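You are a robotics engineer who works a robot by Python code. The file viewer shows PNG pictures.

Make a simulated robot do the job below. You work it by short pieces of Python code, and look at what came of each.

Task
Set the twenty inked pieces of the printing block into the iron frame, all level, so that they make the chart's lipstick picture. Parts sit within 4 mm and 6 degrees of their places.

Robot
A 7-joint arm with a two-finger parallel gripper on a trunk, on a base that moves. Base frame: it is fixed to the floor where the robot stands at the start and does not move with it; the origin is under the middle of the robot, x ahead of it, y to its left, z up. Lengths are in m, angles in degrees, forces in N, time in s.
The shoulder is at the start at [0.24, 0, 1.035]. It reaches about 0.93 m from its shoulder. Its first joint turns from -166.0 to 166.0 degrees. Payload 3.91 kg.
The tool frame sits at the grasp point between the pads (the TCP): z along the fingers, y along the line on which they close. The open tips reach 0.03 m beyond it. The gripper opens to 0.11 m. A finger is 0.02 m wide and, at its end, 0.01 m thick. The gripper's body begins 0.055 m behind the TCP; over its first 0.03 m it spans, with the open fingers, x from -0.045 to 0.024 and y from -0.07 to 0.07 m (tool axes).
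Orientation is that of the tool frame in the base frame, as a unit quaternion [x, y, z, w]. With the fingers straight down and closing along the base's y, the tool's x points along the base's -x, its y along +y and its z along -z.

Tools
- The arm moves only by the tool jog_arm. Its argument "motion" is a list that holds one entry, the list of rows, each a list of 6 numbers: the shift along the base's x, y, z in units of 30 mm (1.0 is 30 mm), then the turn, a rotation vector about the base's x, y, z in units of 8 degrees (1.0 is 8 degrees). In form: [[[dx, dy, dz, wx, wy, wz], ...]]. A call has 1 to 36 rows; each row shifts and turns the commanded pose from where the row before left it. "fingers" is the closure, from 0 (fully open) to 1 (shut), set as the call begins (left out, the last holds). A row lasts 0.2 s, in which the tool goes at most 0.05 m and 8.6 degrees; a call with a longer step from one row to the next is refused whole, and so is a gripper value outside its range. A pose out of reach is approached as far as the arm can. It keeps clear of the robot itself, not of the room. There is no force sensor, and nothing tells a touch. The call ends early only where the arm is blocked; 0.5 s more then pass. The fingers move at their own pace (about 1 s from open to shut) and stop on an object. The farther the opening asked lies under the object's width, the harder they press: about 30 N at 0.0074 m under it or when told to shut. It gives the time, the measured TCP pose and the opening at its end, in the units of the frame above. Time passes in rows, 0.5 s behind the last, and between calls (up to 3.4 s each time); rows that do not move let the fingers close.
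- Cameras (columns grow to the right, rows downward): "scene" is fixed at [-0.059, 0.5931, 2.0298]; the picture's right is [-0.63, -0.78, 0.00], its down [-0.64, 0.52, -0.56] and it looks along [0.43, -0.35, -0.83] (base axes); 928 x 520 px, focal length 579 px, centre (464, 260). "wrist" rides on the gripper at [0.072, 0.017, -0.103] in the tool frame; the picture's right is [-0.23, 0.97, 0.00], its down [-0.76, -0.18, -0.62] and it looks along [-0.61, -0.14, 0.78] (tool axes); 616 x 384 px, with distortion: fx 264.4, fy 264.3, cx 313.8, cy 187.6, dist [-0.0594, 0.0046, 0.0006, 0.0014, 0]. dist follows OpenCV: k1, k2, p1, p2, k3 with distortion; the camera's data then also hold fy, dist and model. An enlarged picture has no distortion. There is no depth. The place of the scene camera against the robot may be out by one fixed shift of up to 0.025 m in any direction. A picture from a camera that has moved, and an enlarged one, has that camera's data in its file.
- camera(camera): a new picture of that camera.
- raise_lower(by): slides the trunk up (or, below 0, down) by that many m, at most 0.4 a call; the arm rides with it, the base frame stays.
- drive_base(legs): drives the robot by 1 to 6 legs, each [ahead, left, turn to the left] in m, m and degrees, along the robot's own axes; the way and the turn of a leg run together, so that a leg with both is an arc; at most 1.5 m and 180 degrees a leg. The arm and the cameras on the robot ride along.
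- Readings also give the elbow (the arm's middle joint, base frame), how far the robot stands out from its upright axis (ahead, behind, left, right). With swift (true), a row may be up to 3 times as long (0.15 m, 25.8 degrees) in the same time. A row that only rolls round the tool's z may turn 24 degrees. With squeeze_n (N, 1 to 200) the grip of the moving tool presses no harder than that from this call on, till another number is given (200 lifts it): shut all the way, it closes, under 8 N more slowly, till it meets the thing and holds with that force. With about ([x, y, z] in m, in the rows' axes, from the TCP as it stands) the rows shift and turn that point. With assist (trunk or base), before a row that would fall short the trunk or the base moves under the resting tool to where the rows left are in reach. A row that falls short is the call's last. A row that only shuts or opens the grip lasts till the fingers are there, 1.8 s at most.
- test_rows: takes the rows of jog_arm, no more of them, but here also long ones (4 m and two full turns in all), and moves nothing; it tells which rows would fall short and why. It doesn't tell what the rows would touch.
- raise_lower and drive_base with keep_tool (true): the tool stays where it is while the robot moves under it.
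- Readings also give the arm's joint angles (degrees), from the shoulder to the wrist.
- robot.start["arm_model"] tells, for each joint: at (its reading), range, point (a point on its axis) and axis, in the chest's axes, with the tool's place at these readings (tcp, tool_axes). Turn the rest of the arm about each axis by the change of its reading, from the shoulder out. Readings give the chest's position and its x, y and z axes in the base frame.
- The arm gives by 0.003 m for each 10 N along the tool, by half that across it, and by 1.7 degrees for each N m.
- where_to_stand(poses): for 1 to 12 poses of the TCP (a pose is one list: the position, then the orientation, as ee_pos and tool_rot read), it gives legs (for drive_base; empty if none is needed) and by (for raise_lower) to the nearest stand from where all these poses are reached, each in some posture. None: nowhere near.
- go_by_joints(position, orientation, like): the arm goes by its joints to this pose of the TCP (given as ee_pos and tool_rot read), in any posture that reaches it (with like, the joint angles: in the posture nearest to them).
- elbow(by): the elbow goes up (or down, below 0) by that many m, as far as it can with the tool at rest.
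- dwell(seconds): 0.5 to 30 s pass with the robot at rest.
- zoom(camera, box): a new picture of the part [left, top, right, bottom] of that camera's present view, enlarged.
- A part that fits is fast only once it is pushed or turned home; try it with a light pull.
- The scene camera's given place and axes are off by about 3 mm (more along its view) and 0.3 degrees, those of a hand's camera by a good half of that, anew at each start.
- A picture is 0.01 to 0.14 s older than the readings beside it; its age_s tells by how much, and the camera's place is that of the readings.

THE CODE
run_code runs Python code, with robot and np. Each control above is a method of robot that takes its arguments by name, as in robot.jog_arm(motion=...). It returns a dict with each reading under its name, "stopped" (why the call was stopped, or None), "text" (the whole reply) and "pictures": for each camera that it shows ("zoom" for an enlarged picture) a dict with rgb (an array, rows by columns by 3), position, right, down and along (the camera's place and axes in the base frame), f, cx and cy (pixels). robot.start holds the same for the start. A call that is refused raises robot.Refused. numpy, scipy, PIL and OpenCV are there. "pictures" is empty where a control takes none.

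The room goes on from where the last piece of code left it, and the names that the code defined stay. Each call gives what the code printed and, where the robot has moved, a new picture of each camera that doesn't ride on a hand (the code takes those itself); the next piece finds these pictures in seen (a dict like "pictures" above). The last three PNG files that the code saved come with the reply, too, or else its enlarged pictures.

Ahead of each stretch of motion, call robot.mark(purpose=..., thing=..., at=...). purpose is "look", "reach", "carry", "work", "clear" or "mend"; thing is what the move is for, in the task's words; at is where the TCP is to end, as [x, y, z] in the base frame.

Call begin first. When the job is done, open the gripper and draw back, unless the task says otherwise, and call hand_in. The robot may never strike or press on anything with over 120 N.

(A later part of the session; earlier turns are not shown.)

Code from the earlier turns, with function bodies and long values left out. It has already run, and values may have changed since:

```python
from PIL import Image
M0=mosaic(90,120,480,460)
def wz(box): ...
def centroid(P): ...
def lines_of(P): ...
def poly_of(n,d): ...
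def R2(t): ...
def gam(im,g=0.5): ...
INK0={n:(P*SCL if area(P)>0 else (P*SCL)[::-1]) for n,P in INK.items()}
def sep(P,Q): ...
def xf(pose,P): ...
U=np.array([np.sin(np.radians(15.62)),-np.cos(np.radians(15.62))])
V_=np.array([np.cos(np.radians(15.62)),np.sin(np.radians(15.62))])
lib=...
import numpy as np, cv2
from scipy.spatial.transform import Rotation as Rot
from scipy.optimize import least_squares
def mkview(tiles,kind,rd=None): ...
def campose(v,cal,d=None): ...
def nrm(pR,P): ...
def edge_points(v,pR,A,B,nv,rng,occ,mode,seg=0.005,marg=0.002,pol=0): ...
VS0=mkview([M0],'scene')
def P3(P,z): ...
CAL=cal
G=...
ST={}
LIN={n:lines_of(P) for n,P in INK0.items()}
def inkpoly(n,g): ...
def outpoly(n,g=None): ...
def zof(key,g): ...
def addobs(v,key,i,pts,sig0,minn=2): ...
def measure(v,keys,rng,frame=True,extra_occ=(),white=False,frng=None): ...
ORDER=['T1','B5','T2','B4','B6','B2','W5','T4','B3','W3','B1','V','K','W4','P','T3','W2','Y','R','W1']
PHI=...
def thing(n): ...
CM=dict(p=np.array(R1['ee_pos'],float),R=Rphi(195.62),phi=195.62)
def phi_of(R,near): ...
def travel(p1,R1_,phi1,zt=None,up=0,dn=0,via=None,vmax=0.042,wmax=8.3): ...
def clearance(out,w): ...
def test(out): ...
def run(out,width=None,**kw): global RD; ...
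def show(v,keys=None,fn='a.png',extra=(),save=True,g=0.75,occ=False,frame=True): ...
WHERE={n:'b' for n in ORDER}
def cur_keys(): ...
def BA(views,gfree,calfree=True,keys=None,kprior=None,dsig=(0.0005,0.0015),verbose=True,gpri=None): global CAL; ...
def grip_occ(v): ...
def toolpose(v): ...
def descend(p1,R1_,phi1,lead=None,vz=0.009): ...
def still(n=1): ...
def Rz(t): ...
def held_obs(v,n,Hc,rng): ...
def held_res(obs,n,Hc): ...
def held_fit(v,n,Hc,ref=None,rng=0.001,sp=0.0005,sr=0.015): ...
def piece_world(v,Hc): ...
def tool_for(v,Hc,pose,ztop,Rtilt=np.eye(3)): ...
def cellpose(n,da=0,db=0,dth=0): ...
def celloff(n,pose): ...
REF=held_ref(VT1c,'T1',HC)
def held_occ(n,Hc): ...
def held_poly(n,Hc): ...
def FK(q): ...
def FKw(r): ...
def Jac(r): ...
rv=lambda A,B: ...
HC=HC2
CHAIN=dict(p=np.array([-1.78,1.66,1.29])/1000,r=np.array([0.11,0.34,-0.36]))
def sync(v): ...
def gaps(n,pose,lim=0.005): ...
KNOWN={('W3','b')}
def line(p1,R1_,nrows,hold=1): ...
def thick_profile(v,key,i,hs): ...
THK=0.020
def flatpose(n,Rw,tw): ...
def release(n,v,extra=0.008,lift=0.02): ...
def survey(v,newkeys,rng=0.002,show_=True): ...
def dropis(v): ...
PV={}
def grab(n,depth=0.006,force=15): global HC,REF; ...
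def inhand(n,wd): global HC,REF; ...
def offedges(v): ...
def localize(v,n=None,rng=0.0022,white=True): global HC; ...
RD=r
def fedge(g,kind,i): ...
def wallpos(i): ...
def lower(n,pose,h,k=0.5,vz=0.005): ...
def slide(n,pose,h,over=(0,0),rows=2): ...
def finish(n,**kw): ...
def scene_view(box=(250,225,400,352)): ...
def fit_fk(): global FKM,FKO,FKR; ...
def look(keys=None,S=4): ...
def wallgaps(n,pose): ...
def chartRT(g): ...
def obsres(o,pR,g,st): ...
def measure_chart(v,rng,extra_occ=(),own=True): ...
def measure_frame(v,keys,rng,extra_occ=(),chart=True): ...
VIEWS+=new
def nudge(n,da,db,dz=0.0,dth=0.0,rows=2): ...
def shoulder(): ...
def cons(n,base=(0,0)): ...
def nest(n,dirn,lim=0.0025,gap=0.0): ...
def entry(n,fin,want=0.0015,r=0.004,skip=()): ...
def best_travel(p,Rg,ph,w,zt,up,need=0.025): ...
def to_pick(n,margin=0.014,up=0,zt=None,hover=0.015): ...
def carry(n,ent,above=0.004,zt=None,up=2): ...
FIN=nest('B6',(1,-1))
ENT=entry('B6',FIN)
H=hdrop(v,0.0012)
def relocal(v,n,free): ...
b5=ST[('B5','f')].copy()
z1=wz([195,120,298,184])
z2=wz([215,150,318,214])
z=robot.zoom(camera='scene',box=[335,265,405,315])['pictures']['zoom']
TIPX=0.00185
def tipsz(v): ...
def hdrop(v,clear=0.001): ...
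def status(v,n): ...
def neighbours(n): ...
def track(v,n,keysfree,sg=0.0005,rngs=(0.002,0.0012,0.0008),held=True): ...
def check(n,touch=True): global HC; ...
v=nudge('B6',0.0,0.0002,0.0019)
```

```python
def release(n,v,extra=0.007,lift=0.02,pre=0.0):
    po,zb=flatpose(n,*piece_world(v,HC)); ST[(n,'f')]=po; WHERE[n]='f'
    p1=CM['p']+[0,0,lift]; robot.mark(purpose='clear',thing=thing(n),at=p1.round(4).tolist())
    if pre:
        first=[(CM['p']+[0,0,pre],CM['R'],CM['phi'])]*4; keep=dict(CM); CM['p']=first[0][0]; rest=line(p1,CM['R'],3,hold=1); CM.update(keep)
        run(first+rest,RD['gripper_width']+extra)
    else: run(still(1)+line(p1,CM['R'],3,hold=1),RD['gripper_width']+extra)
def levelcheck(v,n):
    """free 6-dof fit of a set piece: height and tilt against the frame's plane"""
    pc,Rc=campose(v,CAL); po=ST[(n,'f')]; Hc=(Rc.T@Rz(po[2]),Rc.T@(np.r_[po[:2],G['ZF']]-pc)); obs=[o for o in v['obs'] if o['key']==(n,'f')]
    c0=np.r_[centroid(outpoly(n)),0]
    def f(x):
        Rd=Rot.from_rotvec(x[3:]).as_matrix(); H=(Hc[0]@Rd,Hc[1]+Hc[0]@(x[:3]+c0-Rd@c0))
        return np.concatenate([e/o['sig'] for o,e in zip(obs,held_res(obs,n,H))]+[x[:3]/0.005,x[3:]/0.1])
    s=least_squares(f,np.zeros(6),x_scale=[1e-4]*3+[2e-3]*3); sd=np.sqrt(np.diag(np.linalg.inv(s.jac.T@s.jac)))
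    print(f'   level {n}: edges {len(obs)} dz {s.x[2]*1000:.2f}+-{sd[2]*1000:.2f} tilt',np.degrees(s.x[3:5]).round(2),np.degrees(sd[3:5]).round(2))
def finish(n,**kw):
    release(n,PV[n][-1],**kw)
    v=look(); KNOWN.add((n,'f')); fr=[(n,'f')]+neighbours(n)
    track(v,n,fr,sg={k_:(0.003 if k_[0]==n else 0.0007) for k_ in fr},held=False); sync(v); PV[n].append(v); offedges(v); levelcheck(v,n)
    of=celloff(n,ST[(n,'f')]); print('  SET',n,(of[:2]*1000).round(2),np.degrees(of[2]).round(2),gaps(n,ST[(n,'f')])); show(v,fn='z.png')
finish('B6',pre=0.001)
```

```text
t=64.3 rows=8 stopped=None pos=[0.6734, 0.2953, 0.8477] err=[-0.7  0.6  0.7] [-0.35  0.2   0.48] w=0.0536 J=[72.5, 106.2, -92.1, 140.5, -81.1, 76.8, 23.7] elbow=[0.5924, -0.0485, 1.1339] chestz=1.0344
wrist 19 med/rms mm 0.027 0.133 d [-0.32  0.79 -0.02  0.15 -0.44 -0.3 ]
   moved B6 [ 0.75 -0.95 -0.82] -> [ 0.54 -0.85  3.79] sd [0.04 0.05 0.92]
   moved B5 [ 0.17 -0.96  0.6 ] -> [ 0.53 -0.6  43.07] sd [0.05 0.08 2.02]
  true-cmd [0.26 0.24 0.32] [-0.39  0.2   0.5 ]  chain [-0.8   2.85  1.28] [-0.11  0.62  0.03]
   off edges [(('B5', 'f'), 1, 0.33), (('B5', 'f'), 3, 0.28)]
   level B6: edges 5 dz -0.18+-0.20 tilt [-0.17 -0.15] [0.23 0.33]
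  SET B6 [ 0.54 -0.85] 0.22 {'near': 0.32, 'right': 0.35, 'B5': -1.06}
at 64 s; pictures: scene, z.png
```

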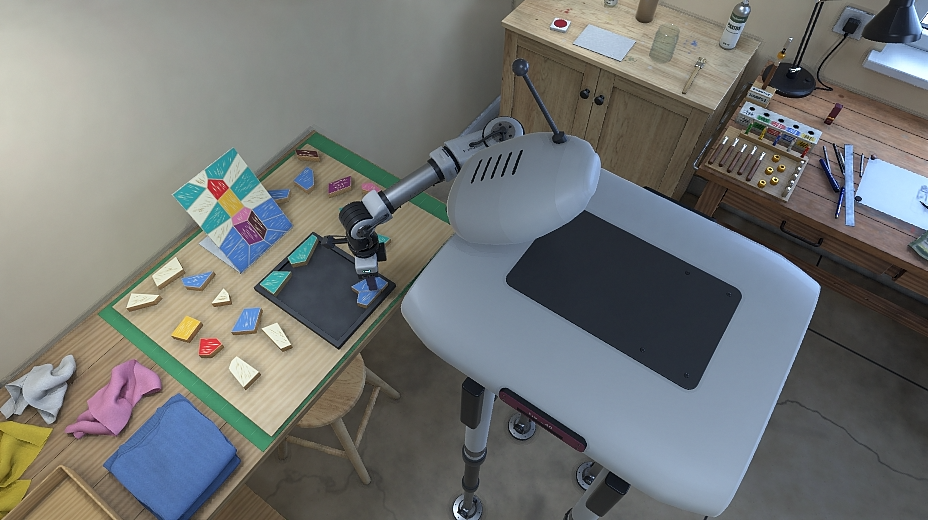

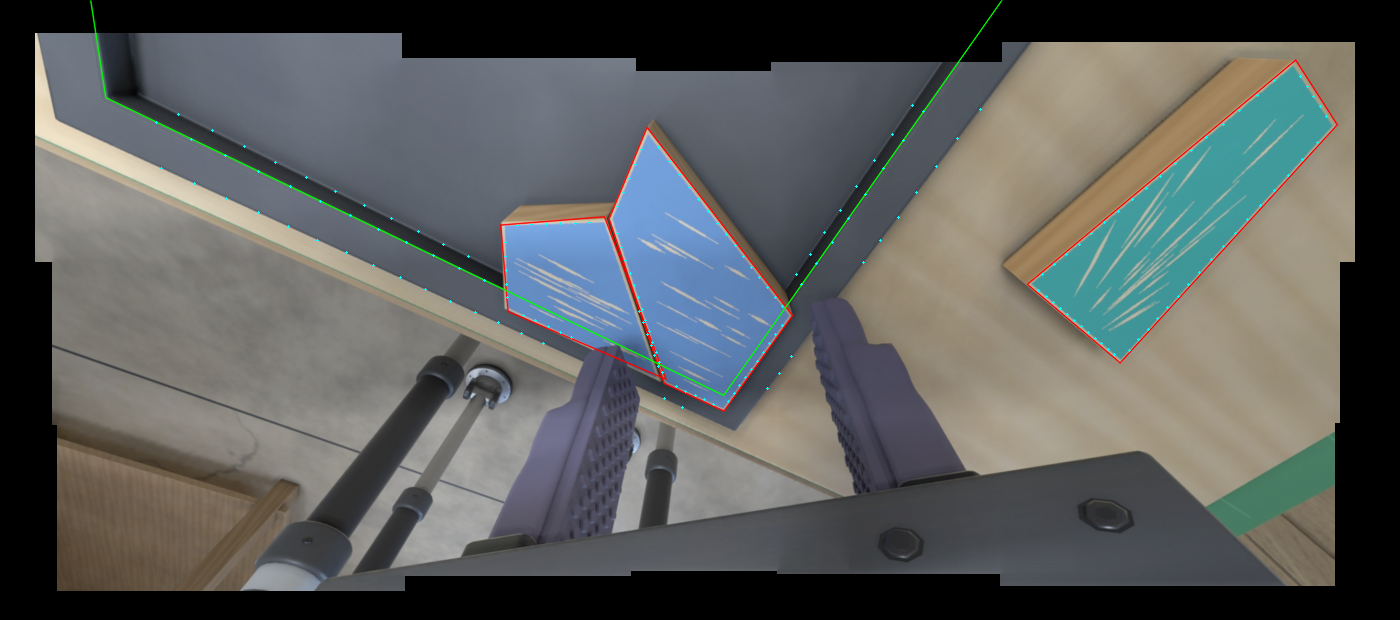

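```python
HUE=dict(B=[1,0,-1],T=[1,-0.5,-0.5],R=[-1,1,0.2],Y=[-1,0,1.2],P=[-0.6,1,-0.3],V=[-0.3,1,-0.4],K=[0.3,0.5,0.2])
CURN=['B']
lib2=lib[lib.index('def edge_points'):].replace("gm=np.linalg.norm(g,axis=1)*(g.sum(1)>0); thr=max(0.45*gm.max(),4)","gm=np.linalg.norm(g,axis=1)*(g@np.array(HUE[CURN[0]],float)>0.15*np.linalg.norm(g,axis=1)); thr=max(0.33*gm.max(),3)")
lib2=lib2.replace("        if not pk: continue\n","        if not pk: continue\n        j=max(0,pk[0]-int((0.0003+1.5*mpp)/step))\n        if mode=='ink' and np.linalg.norm(pr[j]-pr[max(0,j-10)])>0.25*np.linalg.norm(pr[min(len(pr)-1,pk[0]+int((0.0002+mpp)/step))]-pr[j]): continue\n        if mode=='ink' and CURN[0]!='K' and np.ptp(pr[j])<0.22*pr[j].max(): continue\n")
exec(lib2)
def measure(v,keys,rng,frame=False,extra_occ=(),white=False,frng=None):
    v['obs']=[]; pR=campose(v,CAL); occ0=grip_occ(v)+list(extra_occ)+v.get('occ',[])
    for key in keys:
        n=key[0]; CURN[0]=n[0]
        if n[0]=='W' and not white: continue
        P=xf(ST[key],inkpoly(n,G)); nn,_=lines_of(P); Q=P3(P,zof(key,G))
        if nrm(pR,Q)[1].min()<0.03: continue
        for i in range(len(P)):
            addobs(v,key,i,edge_points(v,pR,Q[i],Q[(i+1)%len(P)],np.r_[nn[i],0],rng,occ0,'white' if n[0]=='W' else 'ink',seg=0.004),0.00004)
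def measure_chart(v,rng,extra_occ=(),own=True):
    v['obs']=[o for o in v['obs'] if o['key']!=('F','chart')]
    pR=campose(v,CAL); R,t=chartRT(G); occ=grip_occ(v)+list(extra_occ)
    if (pR[0]-t)@R[:,2]<0.03: return
    for n in ORDER:
        if n[0]=='W': continue
        CURN[0]=n[0]
        P=poly_of(LIN[n][0],LIN[n][1]*G['csc']+G['ink'])*[1,G['casp']]; nn,_=lines_of(P); Q=P3(P,0)@R.T+t
        if nrm(pR,Q)[1].min()<0.03: continue
        for i in range(len(P)):
            m=len(v['obs']); addobs(v,('F','chart'),i,edge_points(v,pR,Q[i],Q[(i+1)%len(P)],R@np.r_[nn[i],0],rng,occ,'ink',seg=0.006,marg=0.003),0.00008,minn=3)
            if len(v['obs'])>m: v['obs'][-1]['cell']=n
_ho=held_obs
def held_obs(v,n,Hc,rng):
    CURN[0]=n[0]; return _ho(v,n,Hc,rng)
# earlier views saw B5 before it was drawn aside
ST[('B5o','f')]=b5.copy()
for D_ in (INK0,LIN): D_['B5o']=D_['B5']
for vv in VIEWS:
    for o in vv['obs']:
        if o['key']==('B5','f'): o['key']=('B5o','f')
ST[('B5','f')]=cellpose('B5',0.00017,-0.00096,0.0006)
v=PV['B6'][-1]; track(v,'B6',[('B6','f'),('B5','f')],sg=0.001,held=False); offedges(v)
for n in ('B5','B6'): levelcheck(v,n); print(n,celloff(n,ST[(n,'f')])*1000,gaps(n,ST[(n,'f')]))
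CM['p'],CM['R']=toolpose(v); show(v)
# the finder on all colours, in the first scene mosaic
t_=mkview([M0],'scene'); t_['occ']=VS0['occ']; measure(t_,[(n,'b') for n in ('R','Y','P','V','K','B2','T4')],0.001); pR=campose(t_,CAL)
print([(o['key'][0],o['i'],len(o['xy']),round(float(obsres(o,pR,G,ST).mean()*1000),2)) for o in t_['obs']])
```

```text
wrist 19 med/rms mm 0.025 0.056 d [-0.21  0.74  0.08  0.7  -0.06 -0.72]
   level B5: edges 4 dz -0.33+-0.34 tilt [-0.27 -0.18] [0.4 0.3]
B5 [ 0.10057879 -0.99813698 -0.18761228] {'near': 0.13, 'B6': 0.81}
   level B6: edges 5 dz -0.08+-0.20 tilt [-0.18 -0.11] [0.23 0.33]
B6 [ 0.51616016 -0.84028597  3.52944402] {'near': 0.33, 'right': 0.38, 'B5': 0.81}
[('R', 0, 10, 0.01), ('R', 1, 5, -0.02), ('R', 2, 8, 0.03), ('R', 3, 4, -0.01), ('R', 4, 9, -0.07), ('Y', 0, 9, -0.02), ('Y', 1, 13, -0.12), ('Y', 2, 10, 0.0), ('Y', 3, 12, 0.04), ('P', 0, 6, 0.03), ('P', 1, 6, 0.72), ('P', 2, 3, -0.06), ('P', 3, 10, 0.02), ('V', 0, 9, -0.01), ('V', 1, 16, -0.03), ('V', 2, 9, -0.01), ('V', 3, 15, -0.03), ('K', 0, 6, 0.02), ('K', 1, 15, -0.03), ('K', 2, 6, 0.02), ('K', 3, 16, -0.03), ('B2', 0, 15, 0.05), ('B2', 1, 12, 0.05), ('B2', 2, 14, 0.02), ('B2', 3, 9, -0.01), ('T4', 0, 17, 0.08), ('T4', 1, 12, 0.06), ('T4', 2, 17, 0.06), ('T4', 3, 9, -0.0)]
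at 64 s; pictures: a.png
```

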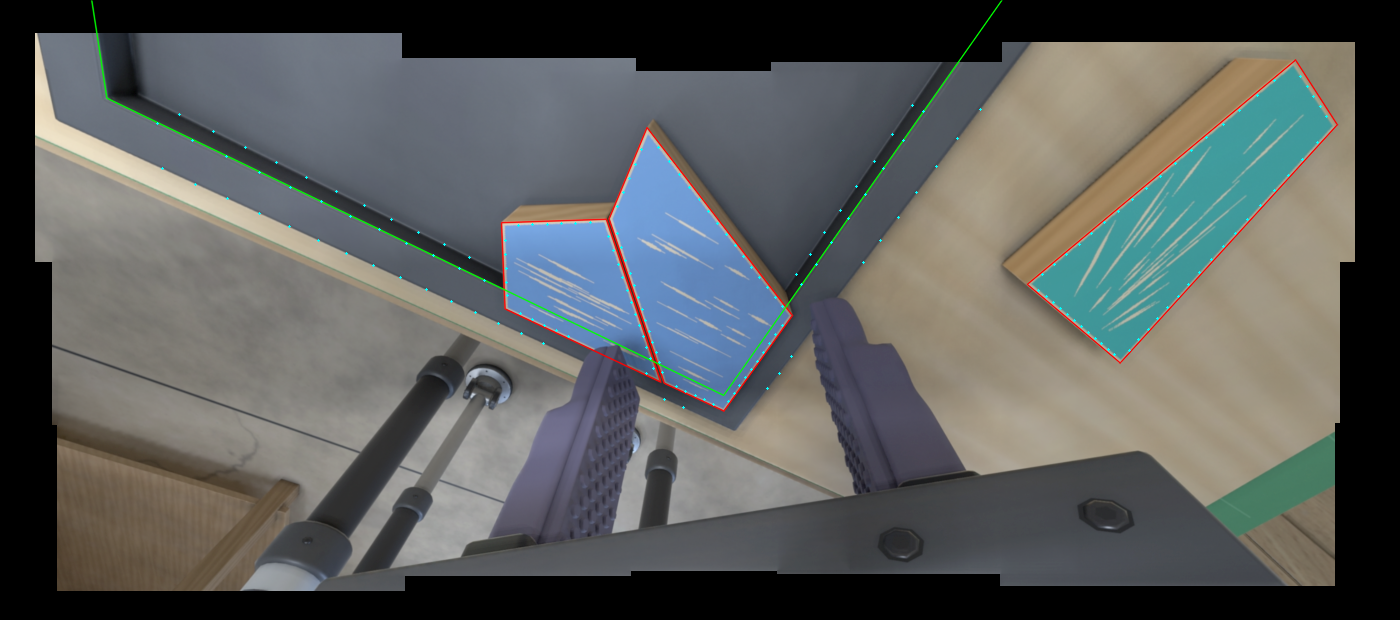

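```python
def fetch(n,dirn,depth=0.005,want=0.0015,**kw):
    global FIN,ENT
    to_pick(n); grab(n,depth=depth)
    FIN=nest(n,dirn); ENT=entry(n,FIN,want); print('  fin',(FIN*1000).round(2),gaps(n,cellpose(n,*FIN)),'entry',(ENT*1000).round(2),gaps(n,cellpose(n,*ENT)))
    return carry(n,ENT,**kw)
v=fetch('B2',(1,-1))
```

```text
B2 rows 12 phi 56 chart 0.095 0 0 every row is in reach
t=67.0 rows=12 stopped=None pos=[0.7811, 0.59, 0.8332] err=[-1.9 -1.7 -0.9] [-0.1  -0.05 -0.09] w=0.0765 J=[18.9, 101.0, -100.1, 92.4, -79.3, 79.7, 31.0] elbow=[0.7292, 0.2381, 1.0966] chestz=1.0344
wrist 13 med/rms mm 0.018 0.023 d [ 1.54 -0.93  1.27  0.84 -0.49 -0.67]
   ('B2', 'b') shift [ 0.02 -0.07] 0.01 deg sd [0.03 0.04 1.04]
  true-cmd [-0.56 -0.62 -1.44] [-0.    0.04 -0.1 ]  chain [-1.36  2.23 -0.16] [-0.11  0.65 -0.07]
  room [(0.007, 'B2'), (0.0259, 'W3')]
t=68.0 rows=5 stopped=None pos=[0.7813, 0.5891, 0.8153] err=[-1.7 -2.5  1.2] [-0.05 -0.16 -0.1 ] w=0.0765 J=[18.7, 99.7, -101.5, 92.4, -80.7, 78.3, 31.2] elbow=[0.7305, 0.2392, 1.0862] chestz=1.0344
t=69.2 rows=1 stopped=None pos=[0.7814, 0.5892, 0.8152] err=[-1.6 -2.4  1.1] [-0.05 -0.16 -0.1 ] w=0.0616 J=[18.7, 99.7, -101.5, 92.4, -80.7, 78.3, 31.2] elbow=[0.7305, 0.2392, 1.0862] chestz=1.0344
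wrist 11 med/rms mm 0.016 0.026 d [ 0.61 -0.58 -0.63  1.05 -0.44  0.25]
  ref res [(0, 21, -0.01), (1, 17, 0.002), (2, 20, -0.013), (3, 12, 0.016)]
  true-cmd [ 0.06 -1.02  0.65] [ 0.05 -0.05 -0.09]  chain [-1.3   1.21  0.49] [-0.06  0.61 -0.16]
  width 61.6 of 62.4, depth 4.35, moved [ 0.31 -0.22] -0.02 cam sd [0.11 0.1  0.09 0.56 0.79 0.32]
  fin [ 0.97 -1.27] {'right': -0.0, 'B6': 0.0} entry [-0.53  0.93] {'right': 1.5, 'B6': 1.53}
B2 carry rows 22 phi 196 chart 0.095 0 0 every row is in reach
t=73.9 rows=22 stopped=None pos=[0.7214, 0.3218, 0.8461] err=[0.6 0.9 1.4] [ 0.22  0.08 -0.17] w=0.0618 J=[65.7, 97.4, -90.3, 131.2, -84.5, 84.8, -114.7] elbow=[0.6306, -0.0303, 1.078] chestz=1.0344
  held: edges [(0, 21), (1, 17), (2, 20), (3, 10)] slip mm [-0.    0.02 -0.  ] deg [-0.04 -0.03 -0.02] chi 0.05
wrist 15 med/rms mm 0.027 0.142 d [-0.74  0.34 -1.53  0.17 -0.35  2.63]
  true-cmd [-0.18  0.4   1.41] [0.14 0.03 0.01]  chain [-1.48  1.61  1.9 ] [ 0.08  0.64 -0.15]
  B2: off [-1.06  0.88] -0.00deg, under 25.41 above floor, tilt [0.11 0.03], tips 19.11 over tops, gaps {'right': 2.04, 'B6': 1.18} cam sd [0.09 0.06 0.07]
   off edges [(('F', 'it'), 3, 0.24), (('F', 'if'), 3, -0.32)]
at 74 s; pictures: scene, g.png, a.png
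```

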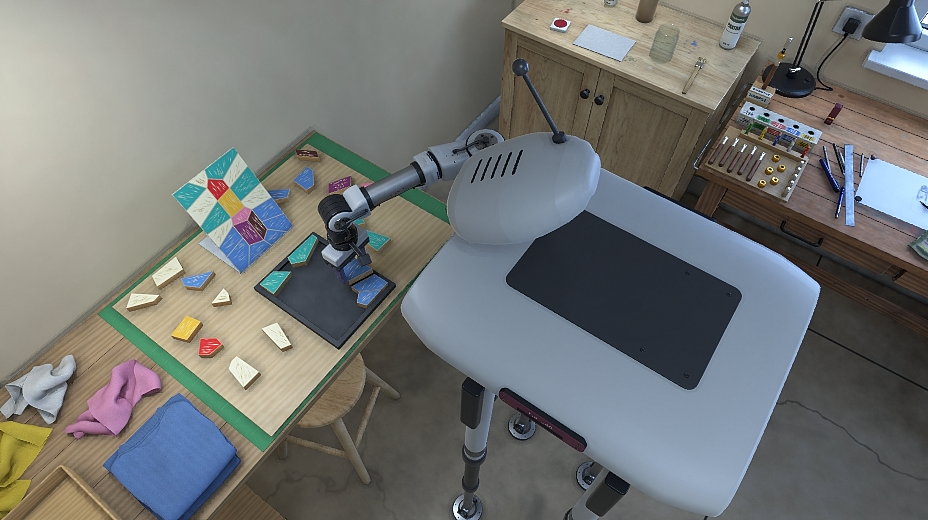

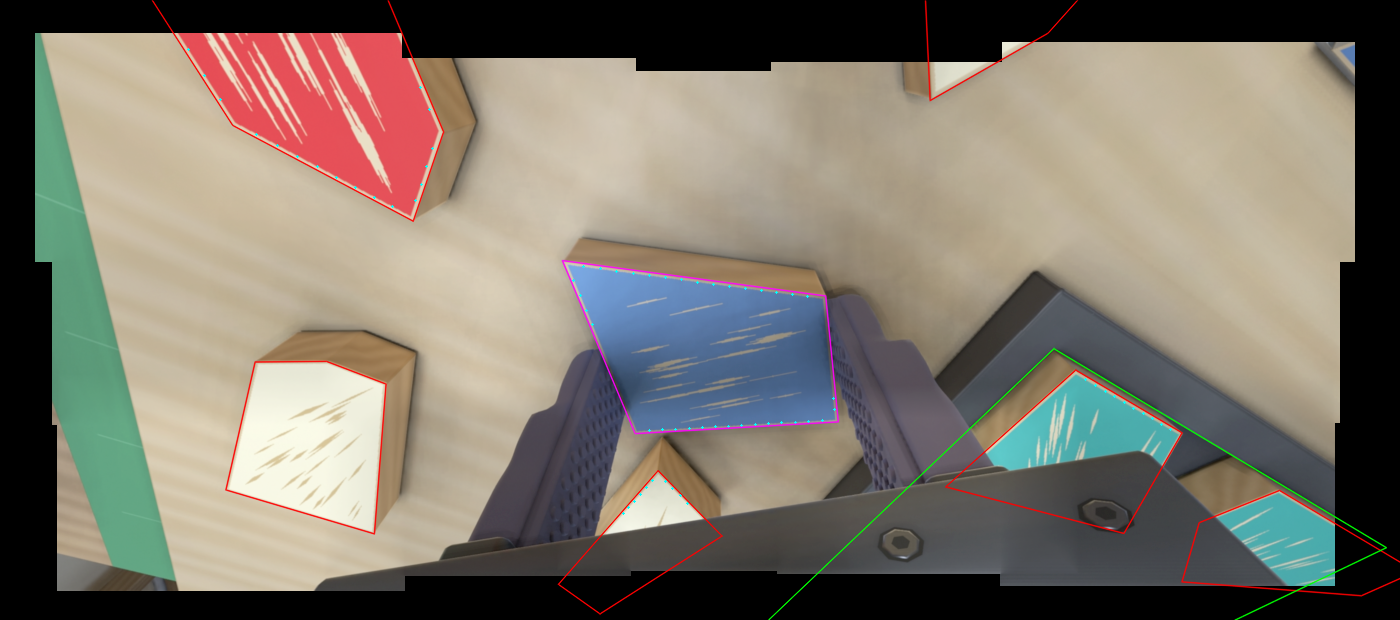

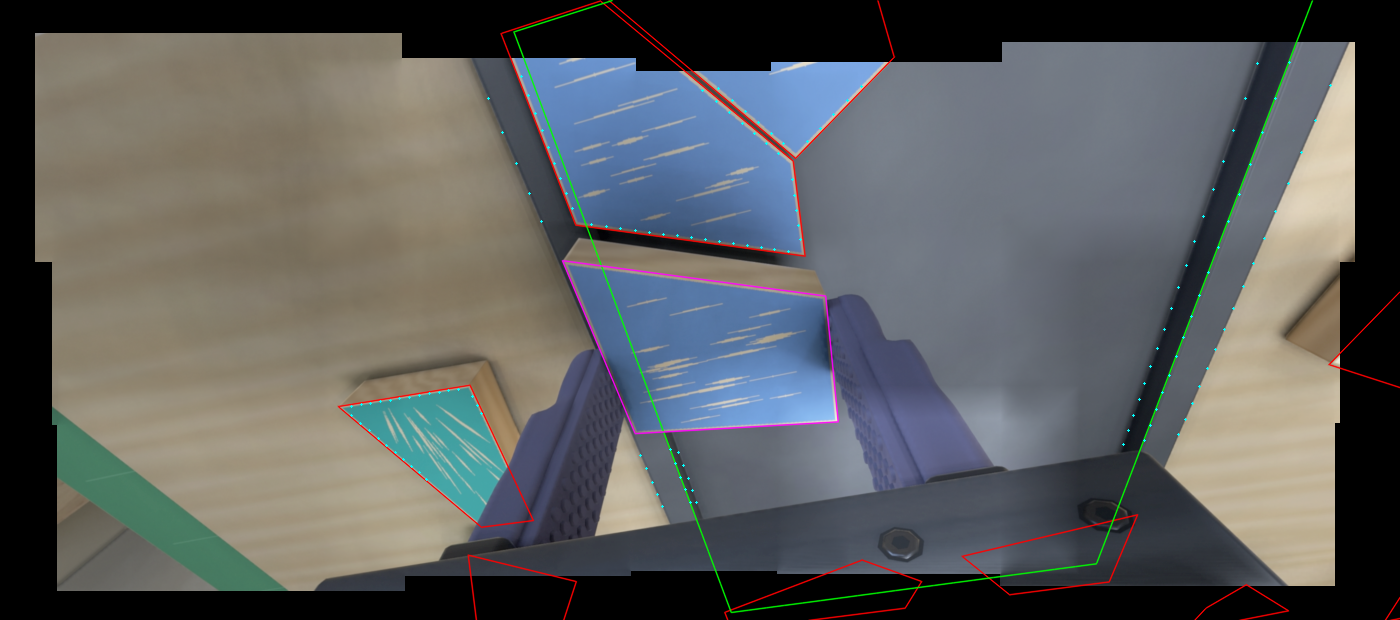

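```python
_mf=measure_frame
def measure_frame(v,keys,rng,extra_occ=(),chart=True):
    _mf(v,keys,rng,extra_occ,chart)
    for o in v['obs']:
        if o['key']==('F','if'): o['sig']*=2.5
def put(n,dirn,drop=False,over=0.0005):
    global FIN,ENT
    v=PV[n][-1]; FIN=nest(n,dirn); ENT=entry(n,FIN,0.0013)
    H=hdrop(v,0.0014) if drop else 0.0016
    lower(n,cellpose(n,*ENT),H,k=0.2); FIN=nest(n,dirn)
    return slide(n,cellpose(n,*FIN),H-0.0003 if drop else 0.0007,over=np.array(dirn,float)*over)
v=put('B2',(1,-1))
```

```text
move [ 2.000e-02 -6.700e-01 -2.381e+01] pred [ 0.22 -0.1  -0.2 ]
t=75.7 rows=7 stopped=None pos=[0.7201, 0.3195, 0.8207] err=[-0.3 -1.2 -1.8] [ 0.18  0.1  -0.19] w=0.0618 J=[65.6, 94.7, -93.9, 131.5, -88.9, 83.8, -114.1] elbow=[0.6333, -0.0293, 1.0656] chestz=1.0373
  held: edges [(0, 21), (1, 17), (2, 20), (3, 9)] slip mm [ 0. -0. -0.] deg [0.   0.01 0.  ] chi 0.05
wrist 13 med/rms mm 0.015 0.191 d [-0.21  1.31 -0.07  0.27  0.44 -0.14]
  true-cmd [-1.31 -0.49 -0.67] [ 0.09  0.09 -0.1 ]  chain [-2.8   1.12  1.23] [ 0.17  0.73 -0.24]
  B2: off [-0.46 -0.88] -0.10deg, under 1.13 above floor, tilt [0.12 0.06], tips -5.18 over tops, gaps {'right': 1.4, 'B6': -0.09} cam sd [0.08 0.05 0.07]
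   off edges [(('F', 'if'), 3, -0.55)]
  move [-0.53 -2.05 -0.43] [-0.1  -0.09  0.1 ]
t=76.5 rows=3 stopped=None pos=[0.72, 0.3181, 0.8222] err=[ 1.5 -0.1  0.8] [ 0.3   0.12 -0.19] w=0.0618 J=[66.0, 94.7, -93.9, 131.7, -89.0, 83.7, -114.4] elbow=[0.6303, -0.0323, 1.0643] chestz=1.0373
  held: edges [(0, 21), (1, 17), (2, 20), (3, 9)] slip mm [-0.01  0.   -0.  ] deg [0.   0.01 0.01] chi 0.05
wrist 13 med/rms mm 0.019 0.199 d [-0.    0.42  0.58 -0.49  1.36 -0.55]
  true-cmd [0.29 0.66 0.3 ] [ 0.16  0.   -0.04]  chain [-2.5   1.78  1.53] [ 0.33  0.74 -0.28]
  B2: off [ 0.78 -1.41] -0.03deg, under 0.99 above floor, tilt [ 0.16 -0.04], tips -5.32 over tops, gaps {'right': 0.19, 'B6': -0.06} cam sd [0.08 0.05 0.08]
   off edges [(('F', 'if'), 3, -0.56)]
at 76 s; pictures: scene, a.png
```

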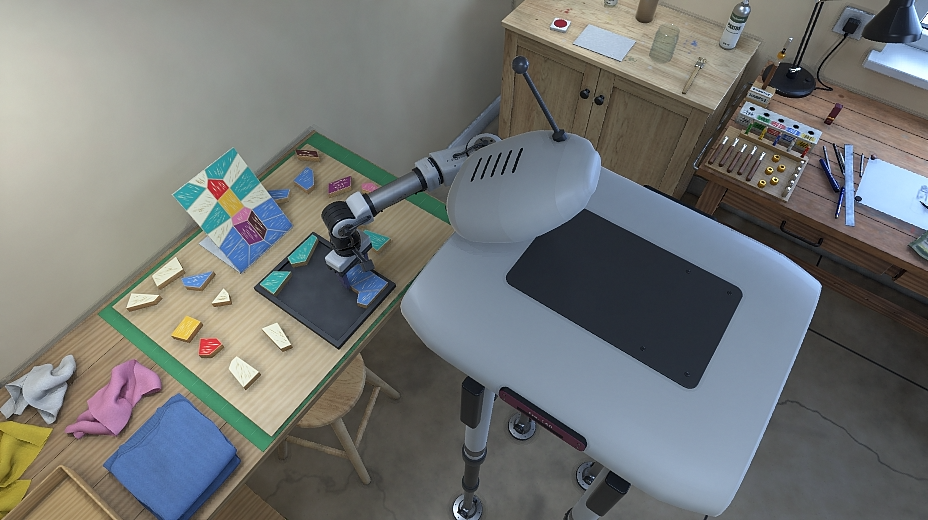

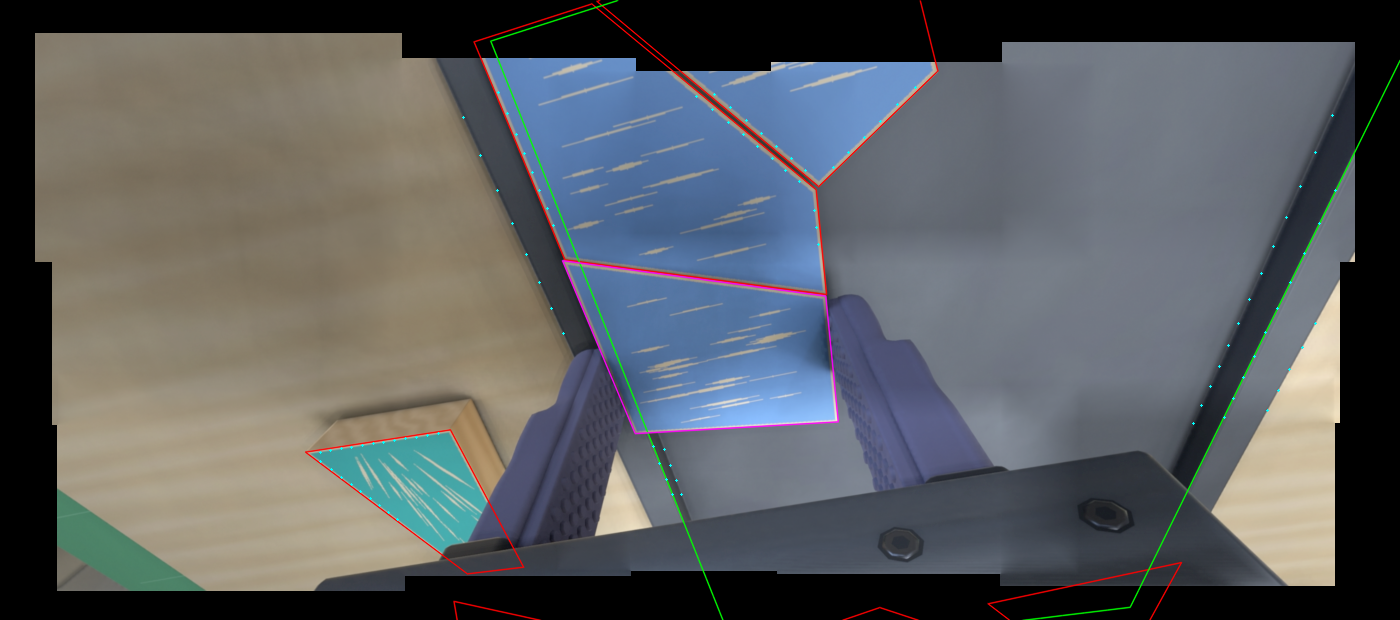

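```python
finish('B2')
WM=0.00015
def best_travel(p,Rg,ph,w,zt,up,need=0.025,dn=0):
    mid=(CM['p'][:2]+p[:2])/2; best=None
    for dv in (0,0.02,0.04,0.06,0.08,0.11):
        for du in ((0,) if dv==0 else (0,-0.6*dv,0.6*dv)):
            via=None if dv==0 else mid-dv*V_+du*U
            out=travel(p,Rg,ph,zt=zt,up=up,dn=dn,via=via); cl=clearance(out,w)
            if best is None or cl>best[0]+0.002: best=(cl,out,dv,du)
            if cl>=min(need,clearance(out[-1:],w)-0.002,clearance([(CM['p'],CM['R'],0)],w)-0.002): return cl,out,dv,du
    return best
def carry(n,ent,above=0.0035,zt=None,up=2,dn=3):
    v=PV[n][-1]
    p,Rg=tool_for(v,HC,cellpose(n,*ent),G['ZF']+THK+above); ph=phi_of(Rg,PHI[n][1])
    cl,out,dv,du=best_travel(p,Rg,ph,RD['gripper_width'],zt or p[2]+0.022,up,dn=dn); out=out+[out[-1]]*(1 if len(out)<36 else 0)
    ts=test(out); print(n,'carry rows',len(out),'phi',round(ph),'chart',cl,dv,du,ts)
    assert 'every row' in ts and cl>0.008
    robot.mark(purpose='carry',thing=thing(n),at=tool_for(v,HC,cellpose(n),G['ZF'])[0].round(4).tolist())
    run(out)
    return check(n)
v=fetch('W5',(1,-1))
```

```text
t=78.3 rows=5 stopped=None pos=[0.7185, 0.3185, 0.8422] err=[-0.3 -0.4  0.5] [-0.36  0.39 -0.04] w=0.0735 J=[66.0, 96.2, -91.2, 131.4, -85.8, 85.2, -114.7] elbow=[0.6292, -0.0308, 1.0781] chestz=1.0373
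wrist 18 med/rms mm 0.015 0.132 d [-0.69  0.07  0.48  0.92  0.54  0.98]
  true-cmd [-0.07 -0.22 -0.23] [-0.34  0.32  0.04]  chain [-2.58  1.56  1.3 ] [-0.01  1.05 -0.24]
   off edges [(('F', 'if'), 3, -0.45)]
   level B2: edges 4 dz 0.05+-0.12 tilt [-0.09  0.01] [0.19 0.27]
  SET B2 [ 0.73 -1.28] 0.05 {'right': 0.21, 'B6': 0.1}
W5 rows 14 phi 105 chart 0.19 0 0 every row is in reach
t=81.5 rows=14 stopped=None pos=[0.6752, 0.6541, 0.8356] err=[ 0.9 -0.8  1.5] [-0.21 -0.27  0.02] w=0.0866 J=[8.9, 99.2, -97.7, 98.2, -82.1, 81.4, -0.9] elbow=[0.7235, 0.2988, 1.0889] chestz=1.0373
wrist 11 med/rms mm 0.033 0.052 d [ 0.09 -0.2   0.08 -0.24 -2.15 -1.98]
   ('W5', 'b') shift [-0.   0.2] -0.08 deg sd [0.07 0.1  1.48]
   off edges [(('Y', 'b'), 3, -0.17)]
  true-cmd [-0.21 -0.58  0.74] [-0.22 -0.29 -0.01]  chain [-2.78  0.99  2.04] [-0.22  0.77 -0.25]
  room [(0.0071, 'W5'), (0.0313, 'R')]
t=82.5 rows=5 stopped=None pos=[0.6749, 0.6537, 0.8118] err=[ 0.7 -1.4 -2.3] [0.21 0.27 0.19] w=0.0866 J=[8.9, 97.5, -99.3, 98.0, -83.7, 79.6, -1.1] elbow=[0.724, 0.2999, 1.0794] chestz=1.0373
t=83.9 rows=1 stopped=None pos=[0.6749, 0.6536, 0.8119] err=[ 0.7 -1.5 -2.2] [0.21 0.27 0.19] w=0.0717 J=[9.0, 97.5, -99.3, 98.0, -83.7, 79.6, -1.1] elbow=[0.724, 0.2999, 1.0794] chestz=1.0373
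wrist 9 med/rms mm 0.023 0.028 d [ 0.55 -1.04  0.81  0.05 -2.13 -1.39]
  ref res [(0, 6, 0.011), (1, 20, 0.017), (2, 10, 0.018), (3, 23, 0.029), (4, 4, 0.031)]
  true-cmd [ 1.18 -0.97 -0.8 ] [0.14 0.02 0.13]  chain [-1.61  0.01  1.23] [-0.09  0.79 -0.13]
  width 71.7 of 72.4, depth 5.80, moved [0.56 0.45] 0.25 cam sd [0.1  0.15 0.09 0.81 0.58 0.92]
  fin [ 0.8  -1.69] {'right': 0.0, 'B2': 0.0} entry [-0.7   0.11] {'right': 1.5, 'B2': 1.55}
W5 carry rows 19 phi 196 chart 0.172 0 0 every row is in reach
t=87.9 rows=19 stopped=None pos=[0.7751, 0.3429, 0.8433] err=[2.3 2.1 0.6] [-0.17 -0.39  0.01] w=0.0717 J=[59.4, 95.6, -91.0, 120.6, -86.0, 86.4, -118.8] elbow=[0.6603, 0.0029, 1.0678] chestz=1.0346
  held: edges [(0, 6), (1, 20), (2, 12), (3, 23), (4, 2)] slip mm [ 0.01  0.06 -0.  ] deg [-0.06  0.05  0.02] chi 0.12
wrist 19 med/rms mm 0.029 0.153 d [ 0.22 -0.53  1.03 -0.11  1.45 -0.84]
  true-cmd [1.17 1.3  0.59] [-0.23 -0.33 -0.  ]  chain [-0.44  1.31  1.82] [-0.31  0.46 -0.13]
  W5: off [-1.4   1.82] 0.02deg, under 24.07 above floor, tilt [-0.26 -0.19], tips 16.21 over tops, gaps {'right': 2.2, 'B2': 3.09} cam sd [0.07 0.1  0.05]
   off edges [(('F', 'if'), 3, -0.53), (('F', 'ot'), 3, -0.24)]
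at 88 s; pictures: scene, z.png, g.png, a.png
```

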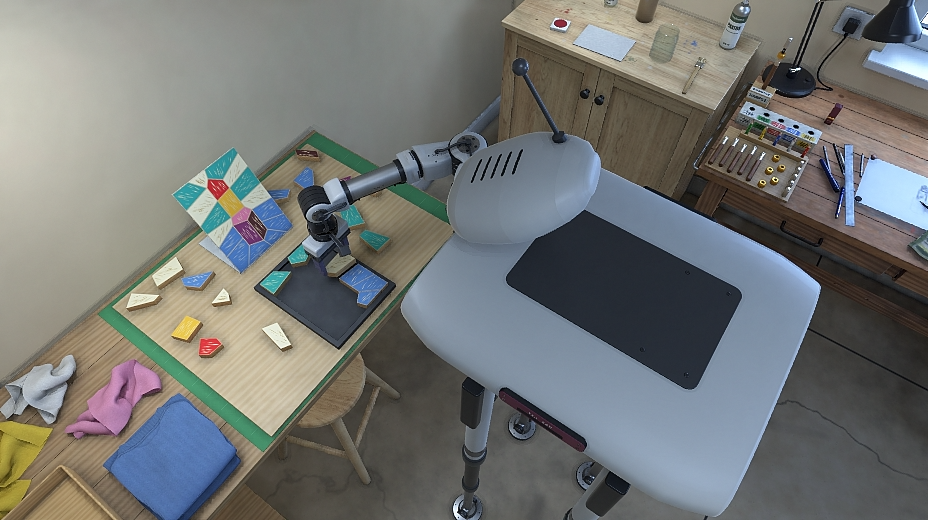

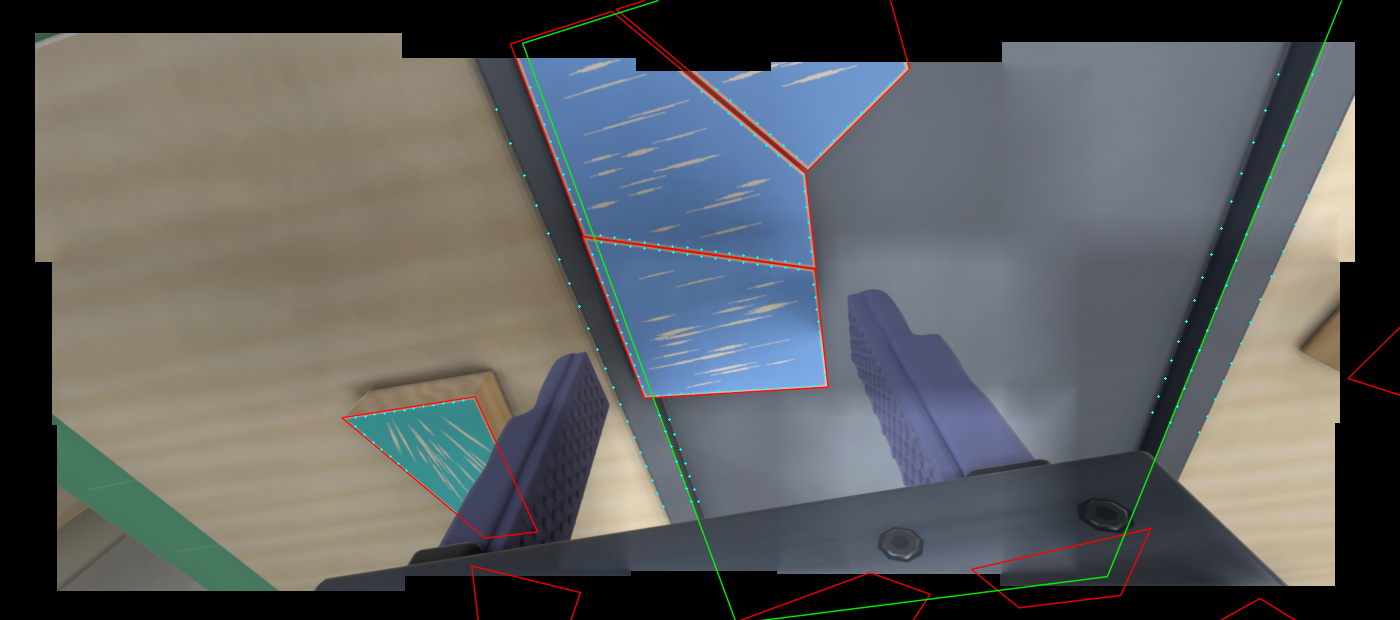

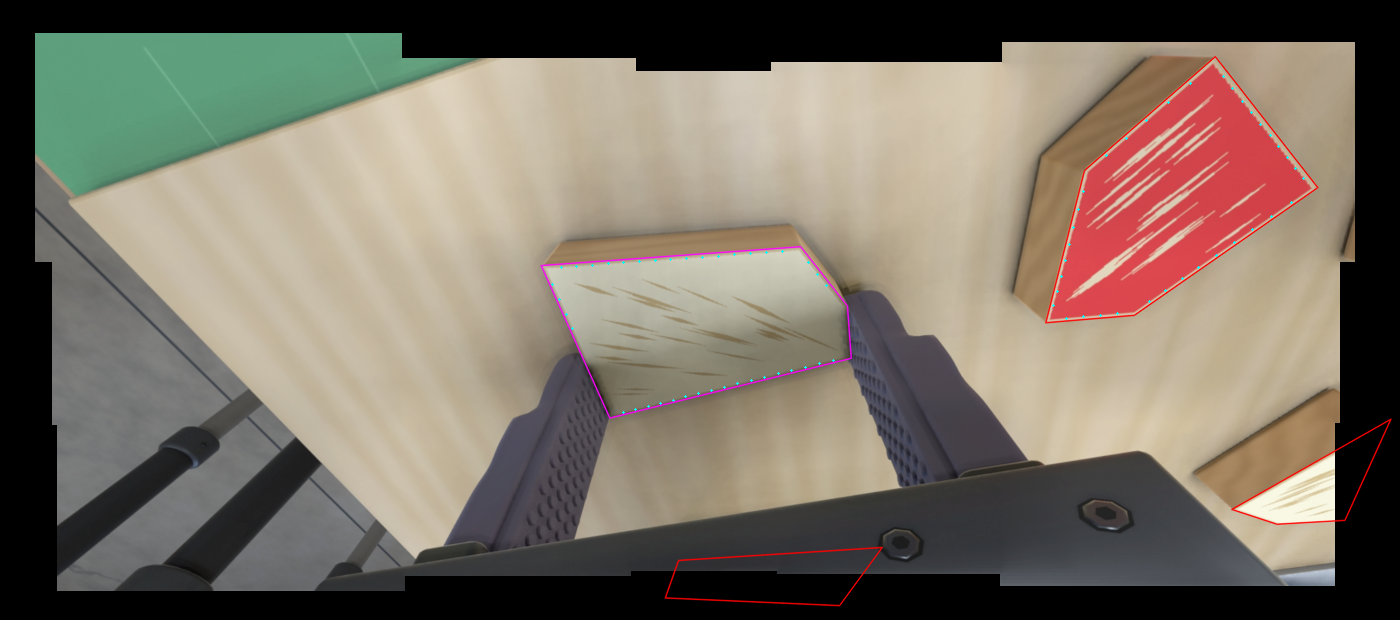

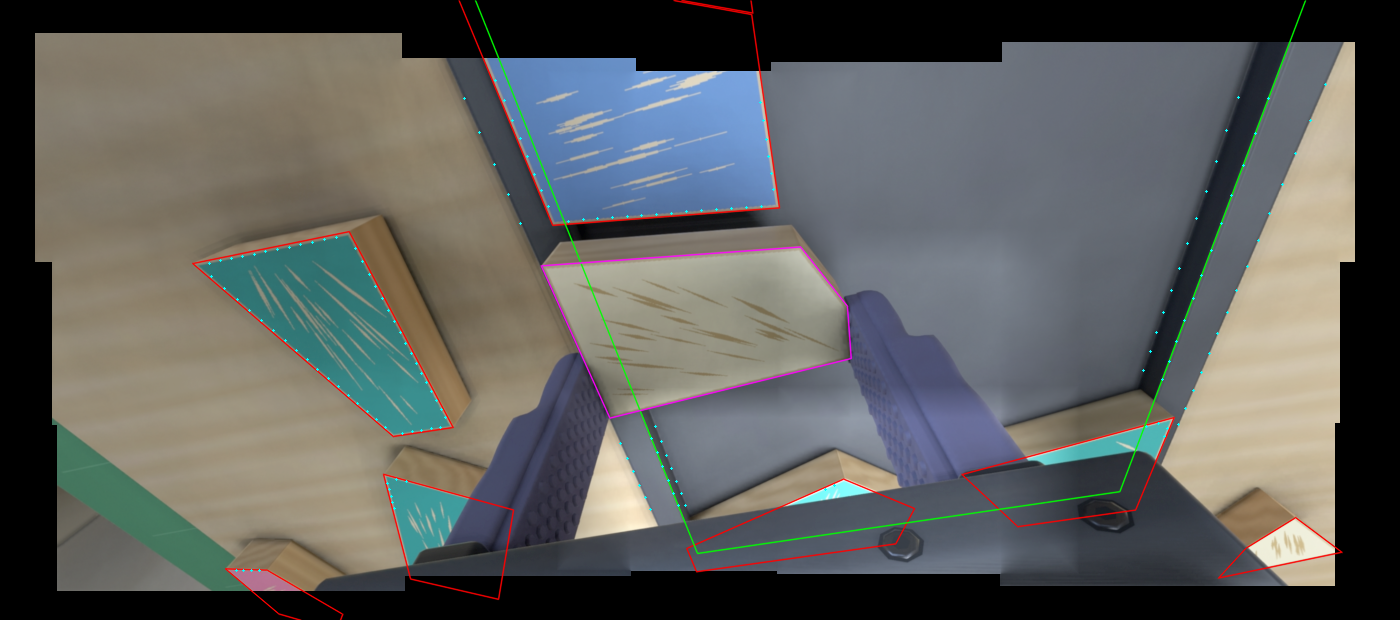

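```python
v=put('W5',(1,-1))
```

```text
move [ -1.4   -1.54 -22.49] pred [ 0.01 -0.04 -0.18]
t=89.5 rows=7 stopped=None pos=[0.7716, 0.3397, 0.8208] err=[-1.  -0.9 -0.2] [0.27 0.08 0.14] w=0.0717 J=[59.8, 93.9, -93.6, 121.0, -88.4, 84.7, -118.8] elbow=[0.6554, -0.0023, 1.0566] chestz=1.0346
  held: edges [(0, 6), (1, 20), (2, 10), (3, 23), (4, 3)] slip mm [ 0.01  0.02 -0.03] deg [ 0.04 -0.03 -0.  ] chi 0.12
wrist 13 med/rms mm 0.038 0.188 d [-0.08 -1.01  0.81 -0.58  1.01  0.13]
  true-cmd [-0.96 -0.8  -0.71] [0.17 0.06 0.03]  chain [-1.4   0.51  1.12] [-0.15  0.52 -0.1 ]
  W5: off [-0.14 -1.21] 0.02deg, under 1.03 above floor, tilt [ 0.15 -0.02], tips -6.69 over tops, gaps {'right': 0.95, 'B2': 0.28} cam sd [0.13 0.1  0.06]
   off edges [(('F', 'it'), 3, 0.17), (('F', 'if'), 3, -0.56)]
  move [-0.51 -1.53 -0.35] [-0.15 -0.02 -0.02]
t=90.2 rows=3 stopped=None pos=[0.7727, 0.3391, 0.8182] err=[ 1.6  0.8 -1.8] [ 0.26 -0.07  0.14] w=0.0717 J=[60.0, 93.9, -93.7, 121.2, -88.5, 84.6, -118.8] elbow=[0.6548, -0.0011, 1.0552] chestz=1.0346
  held: edges [(0, 6), (1, 20), (2, 10), (3, 23), (4, 4)] slip mm [-0.01 -0.01  0.01] deg [-0.02 -0.01 -0.01] chi 0.1
wrist 13 med/rms mm 0.041 0.191 d [ 0.66  0.67  0.65  0.45  1.97 -0.36]
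  true-cmd [-0.03  0.6  -0.52] [ 0.17 -0.05  0.07]  chain [-1.43  1.11  0.59] [ 0.02  0.47 -0.04]
  W5: off [ 0.61 -1.94] 0.06deg, under 0.16 above floor, tilt [ 0.14 -0.08], tips -7.55 over tops, gaps {'right': 0.17, 'B2': -0.33} cam sd [0.12 0.1  0.06]
   off edges [(('F', 'it'), 3, 0.16), (('F', 'if'), 3, -0.57)]
at 90 s; pictures: scene, a.png
```

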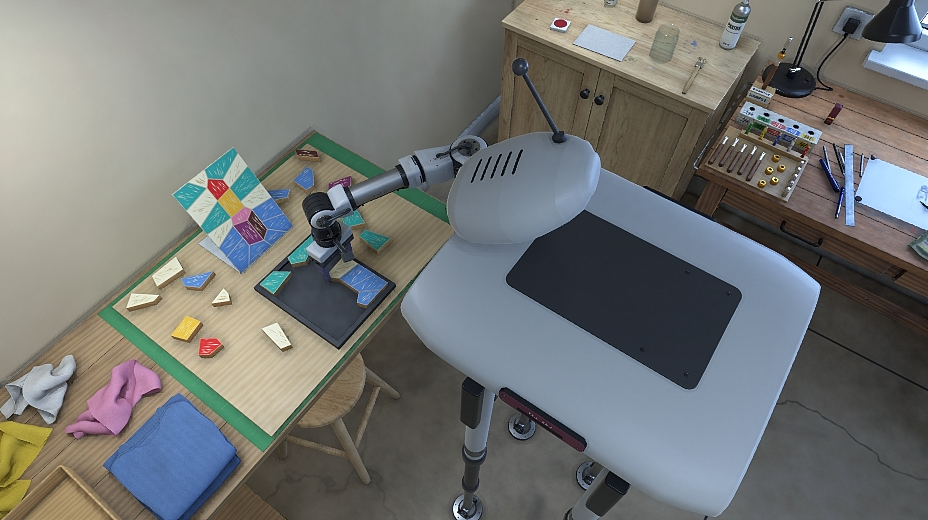

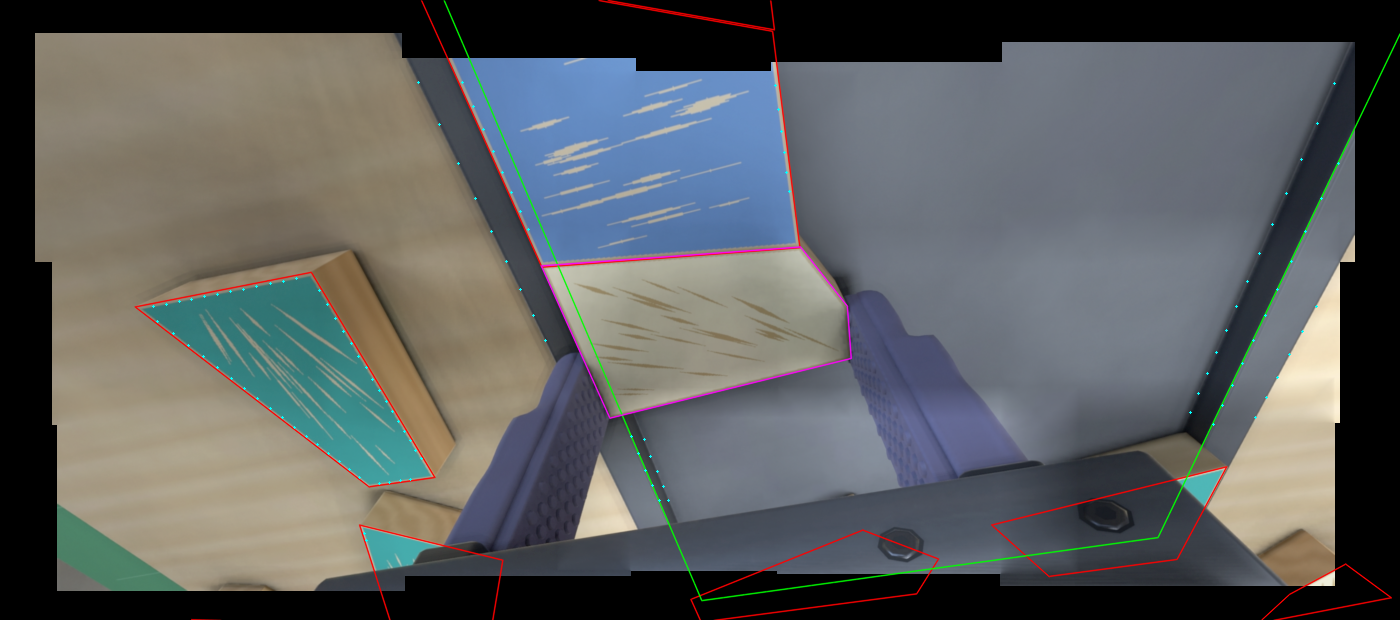

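```python
finish('W5')
BIAS=np.array([-0.001,-0.0003,-0.0003])
def lower(n,pose,h,k=0.0,vz=0.005):
    v=PV[n][-1]; p,Rg=tool_for(v,HC,pose,G['ZF']+h); pred=BIAS+k*(np.array([-0.0006,0.0014,0.0011])-CHAIN['p']); print('  move',((p-CM['p'])*1000).round(2),'pred',(pred*1000).round(2))
    out=descend(p-pred,Rg,phi_of(Rg,CM['phi']),lead=2,vz=vz); run(out+[out[-1]]); return check(n)
v=fetch('T4',(1,-1))
```

```text
t=92.8 rows=5 stopped=None pos=[0.7701, 0.3397, 0.8403] err=[-1.   0.8  0.9] [-0.42  0.37 -0.15] w=0.0788 J=[59.8, 95.4, -91.5, 121.0, -85.8, 86.3, -118.9] elbow=[0.6549, -0.0004, 1.0659] chestz=1.0346
wrist 18 med/rms mm 0.026 0.126 d [-0.89  1.26  0.38 -0.11  1.51 -0.41]
   moved B2 [ 0.74 -1.18  0.46] -> [ 0.7  -1.48  1.26] sd [0.07 0.07 1.48]
  true-cmd [-0.79  0.67 -0.04] [-0.41  0.35  0.01]  chain [-2.22  1.78  0.56] [-0.38  0.82 -0.03]
   off edges [(('F', 'if'), 3, -0.46)]
   level W5: edges 5 dz 0.11+-0.10 tilt [-0.09 -0.06] [0.21 0.27]
  SET W5 [ 0.7  -1.87] 0.16 {'right': 0.04, 'B2': 0.1}
T4 rows 18 phi 69 chart 0.103 0 0 every row is in reach
t=96.9 rows=18 stopped=None pos=[0.8965, 0.2217, 0.8342] err=[ 1.8 -0.1  0.1] [-0.13  0.19 -0.35] w=0.0863 J=[64.7, 98.3, -96.2, 98.7, -82.7, 82.9, -20.1] elbow=[0.6335, -0.0248, 1.0795] chestz=1.0326
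wrist 21 med/rms mm 0.038 0.083 d [ 0.75  1.25  1.2  -1.22  0.06 -0.01]
   ('T4', 'b') shift [-0.02  0.  ] 0.02 deg sd [0.04 0.03 1.04]
   off edges [(('B5', 'f'), 0, -0.18)]
  true-cmd [ 1.52  1.38 -0.18] [-0.22  0.17 -0.08]  chain [-0.7   3.15  0.37] [-0.6   0.99 -0.11]
  room [(0.0069, 'T4'), (0.0122, 'T3')]
t=98.0 rows=5 stopped=None pos=[0.8926, 0.2183, 0.8135] err=[-2.1 -3.6 -0.6] [-0.22  0.12 -0.21] w=0.0863 J=[65.0, 97.0, -97.8, 99.2, -84.3, 81.4, -20.0] elbow=[0.6332, -0.0259, 1.0702] chestz=1.0326
t=99.4 rows=1 stopped=None pos=[0.8923, 0.2178, 0.8132] err=[-2.4 -4.1 -0.9] [ 0.06 -0.09 -0.05] w=0.0719 J=[65.3, 96.9, -97.8, 99.4, -84.4, 81.1, -20.0] elbow=[0.6327, -0.0267, 1.0698] chestz=1.0326
wrist 18 med/rms mm 0.045 0.090 d [ 0.09  0.87 -0.43 -1.15 -0.9   0.43]
  ref res [(0, 23, 0.037), (1, 13, 0.016), (2, 23, 0.046), (3, 13, 0.019)]
  true-cmd [-1.1  -2.17  0.58] [-0.   -0.08 -0.04]  chain [-1.8   0.99  0.95] [-0.6   0.92 -0.15]
  width 71.9 of 72.3, depth 4.42, moved [-0.39  0.24] -0.02 cam sd [0.05 0.08 0.03 0.48 0.15 0.15]
  fin [ 0.81 -2.29] {'right': 0.0, 'W5': 0.0} entry [-0.69 -0.84] {'right': 1.5, 'W5': 1.54}
T4 carry rows 23 phi 196 chart 0.101 0 0 every row is in reach
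t=104.2 rows=23 stopped=None pos=[0.8071, 0.3492, 0.8453] err=[ 0.8 -1.   1.2] [-0.08  0.07 -0.14] w=0.0719 J=[56.3, 95.5, -90.9, 113.7, -85.2, 87.0, -122.7] elbow=[0.6696, 0.0151, 1.0672] chestz=1.0326
  held: edges [(0, 23), (1, 16), (2, 23), (3, 12)] slip mm [-0.01 -0.01 -0.01] deg [-0.02 -0.02 -0.01] chi 0.07
wrist 22 med/rms mm 0.028 0.150 d [ 1.03  0.52 -0.23  1.06  0.4  -2.01]
  true-cmd [0.39 0.14 0.7 ] [-0.04  0.12 -0.08]  chain [-1.41  1.13  1.65] [-0.65  1.04 -0.23]
  T4: off [-0.73 -0.54] -0.09deg, under 24.19 above floor, tilt [-0.03  0.15], tips 17.85 over tops, gaps {'right': 1.53, 'W5': 1.79} cam sd [0.06 0.07 0.04]
   off edges [(('F', 'if'), 3, -0.64), (('F', 'ot'), 3, -0.31)]
at 104 s; pictures: scene, z.png, g.png, a.png
```

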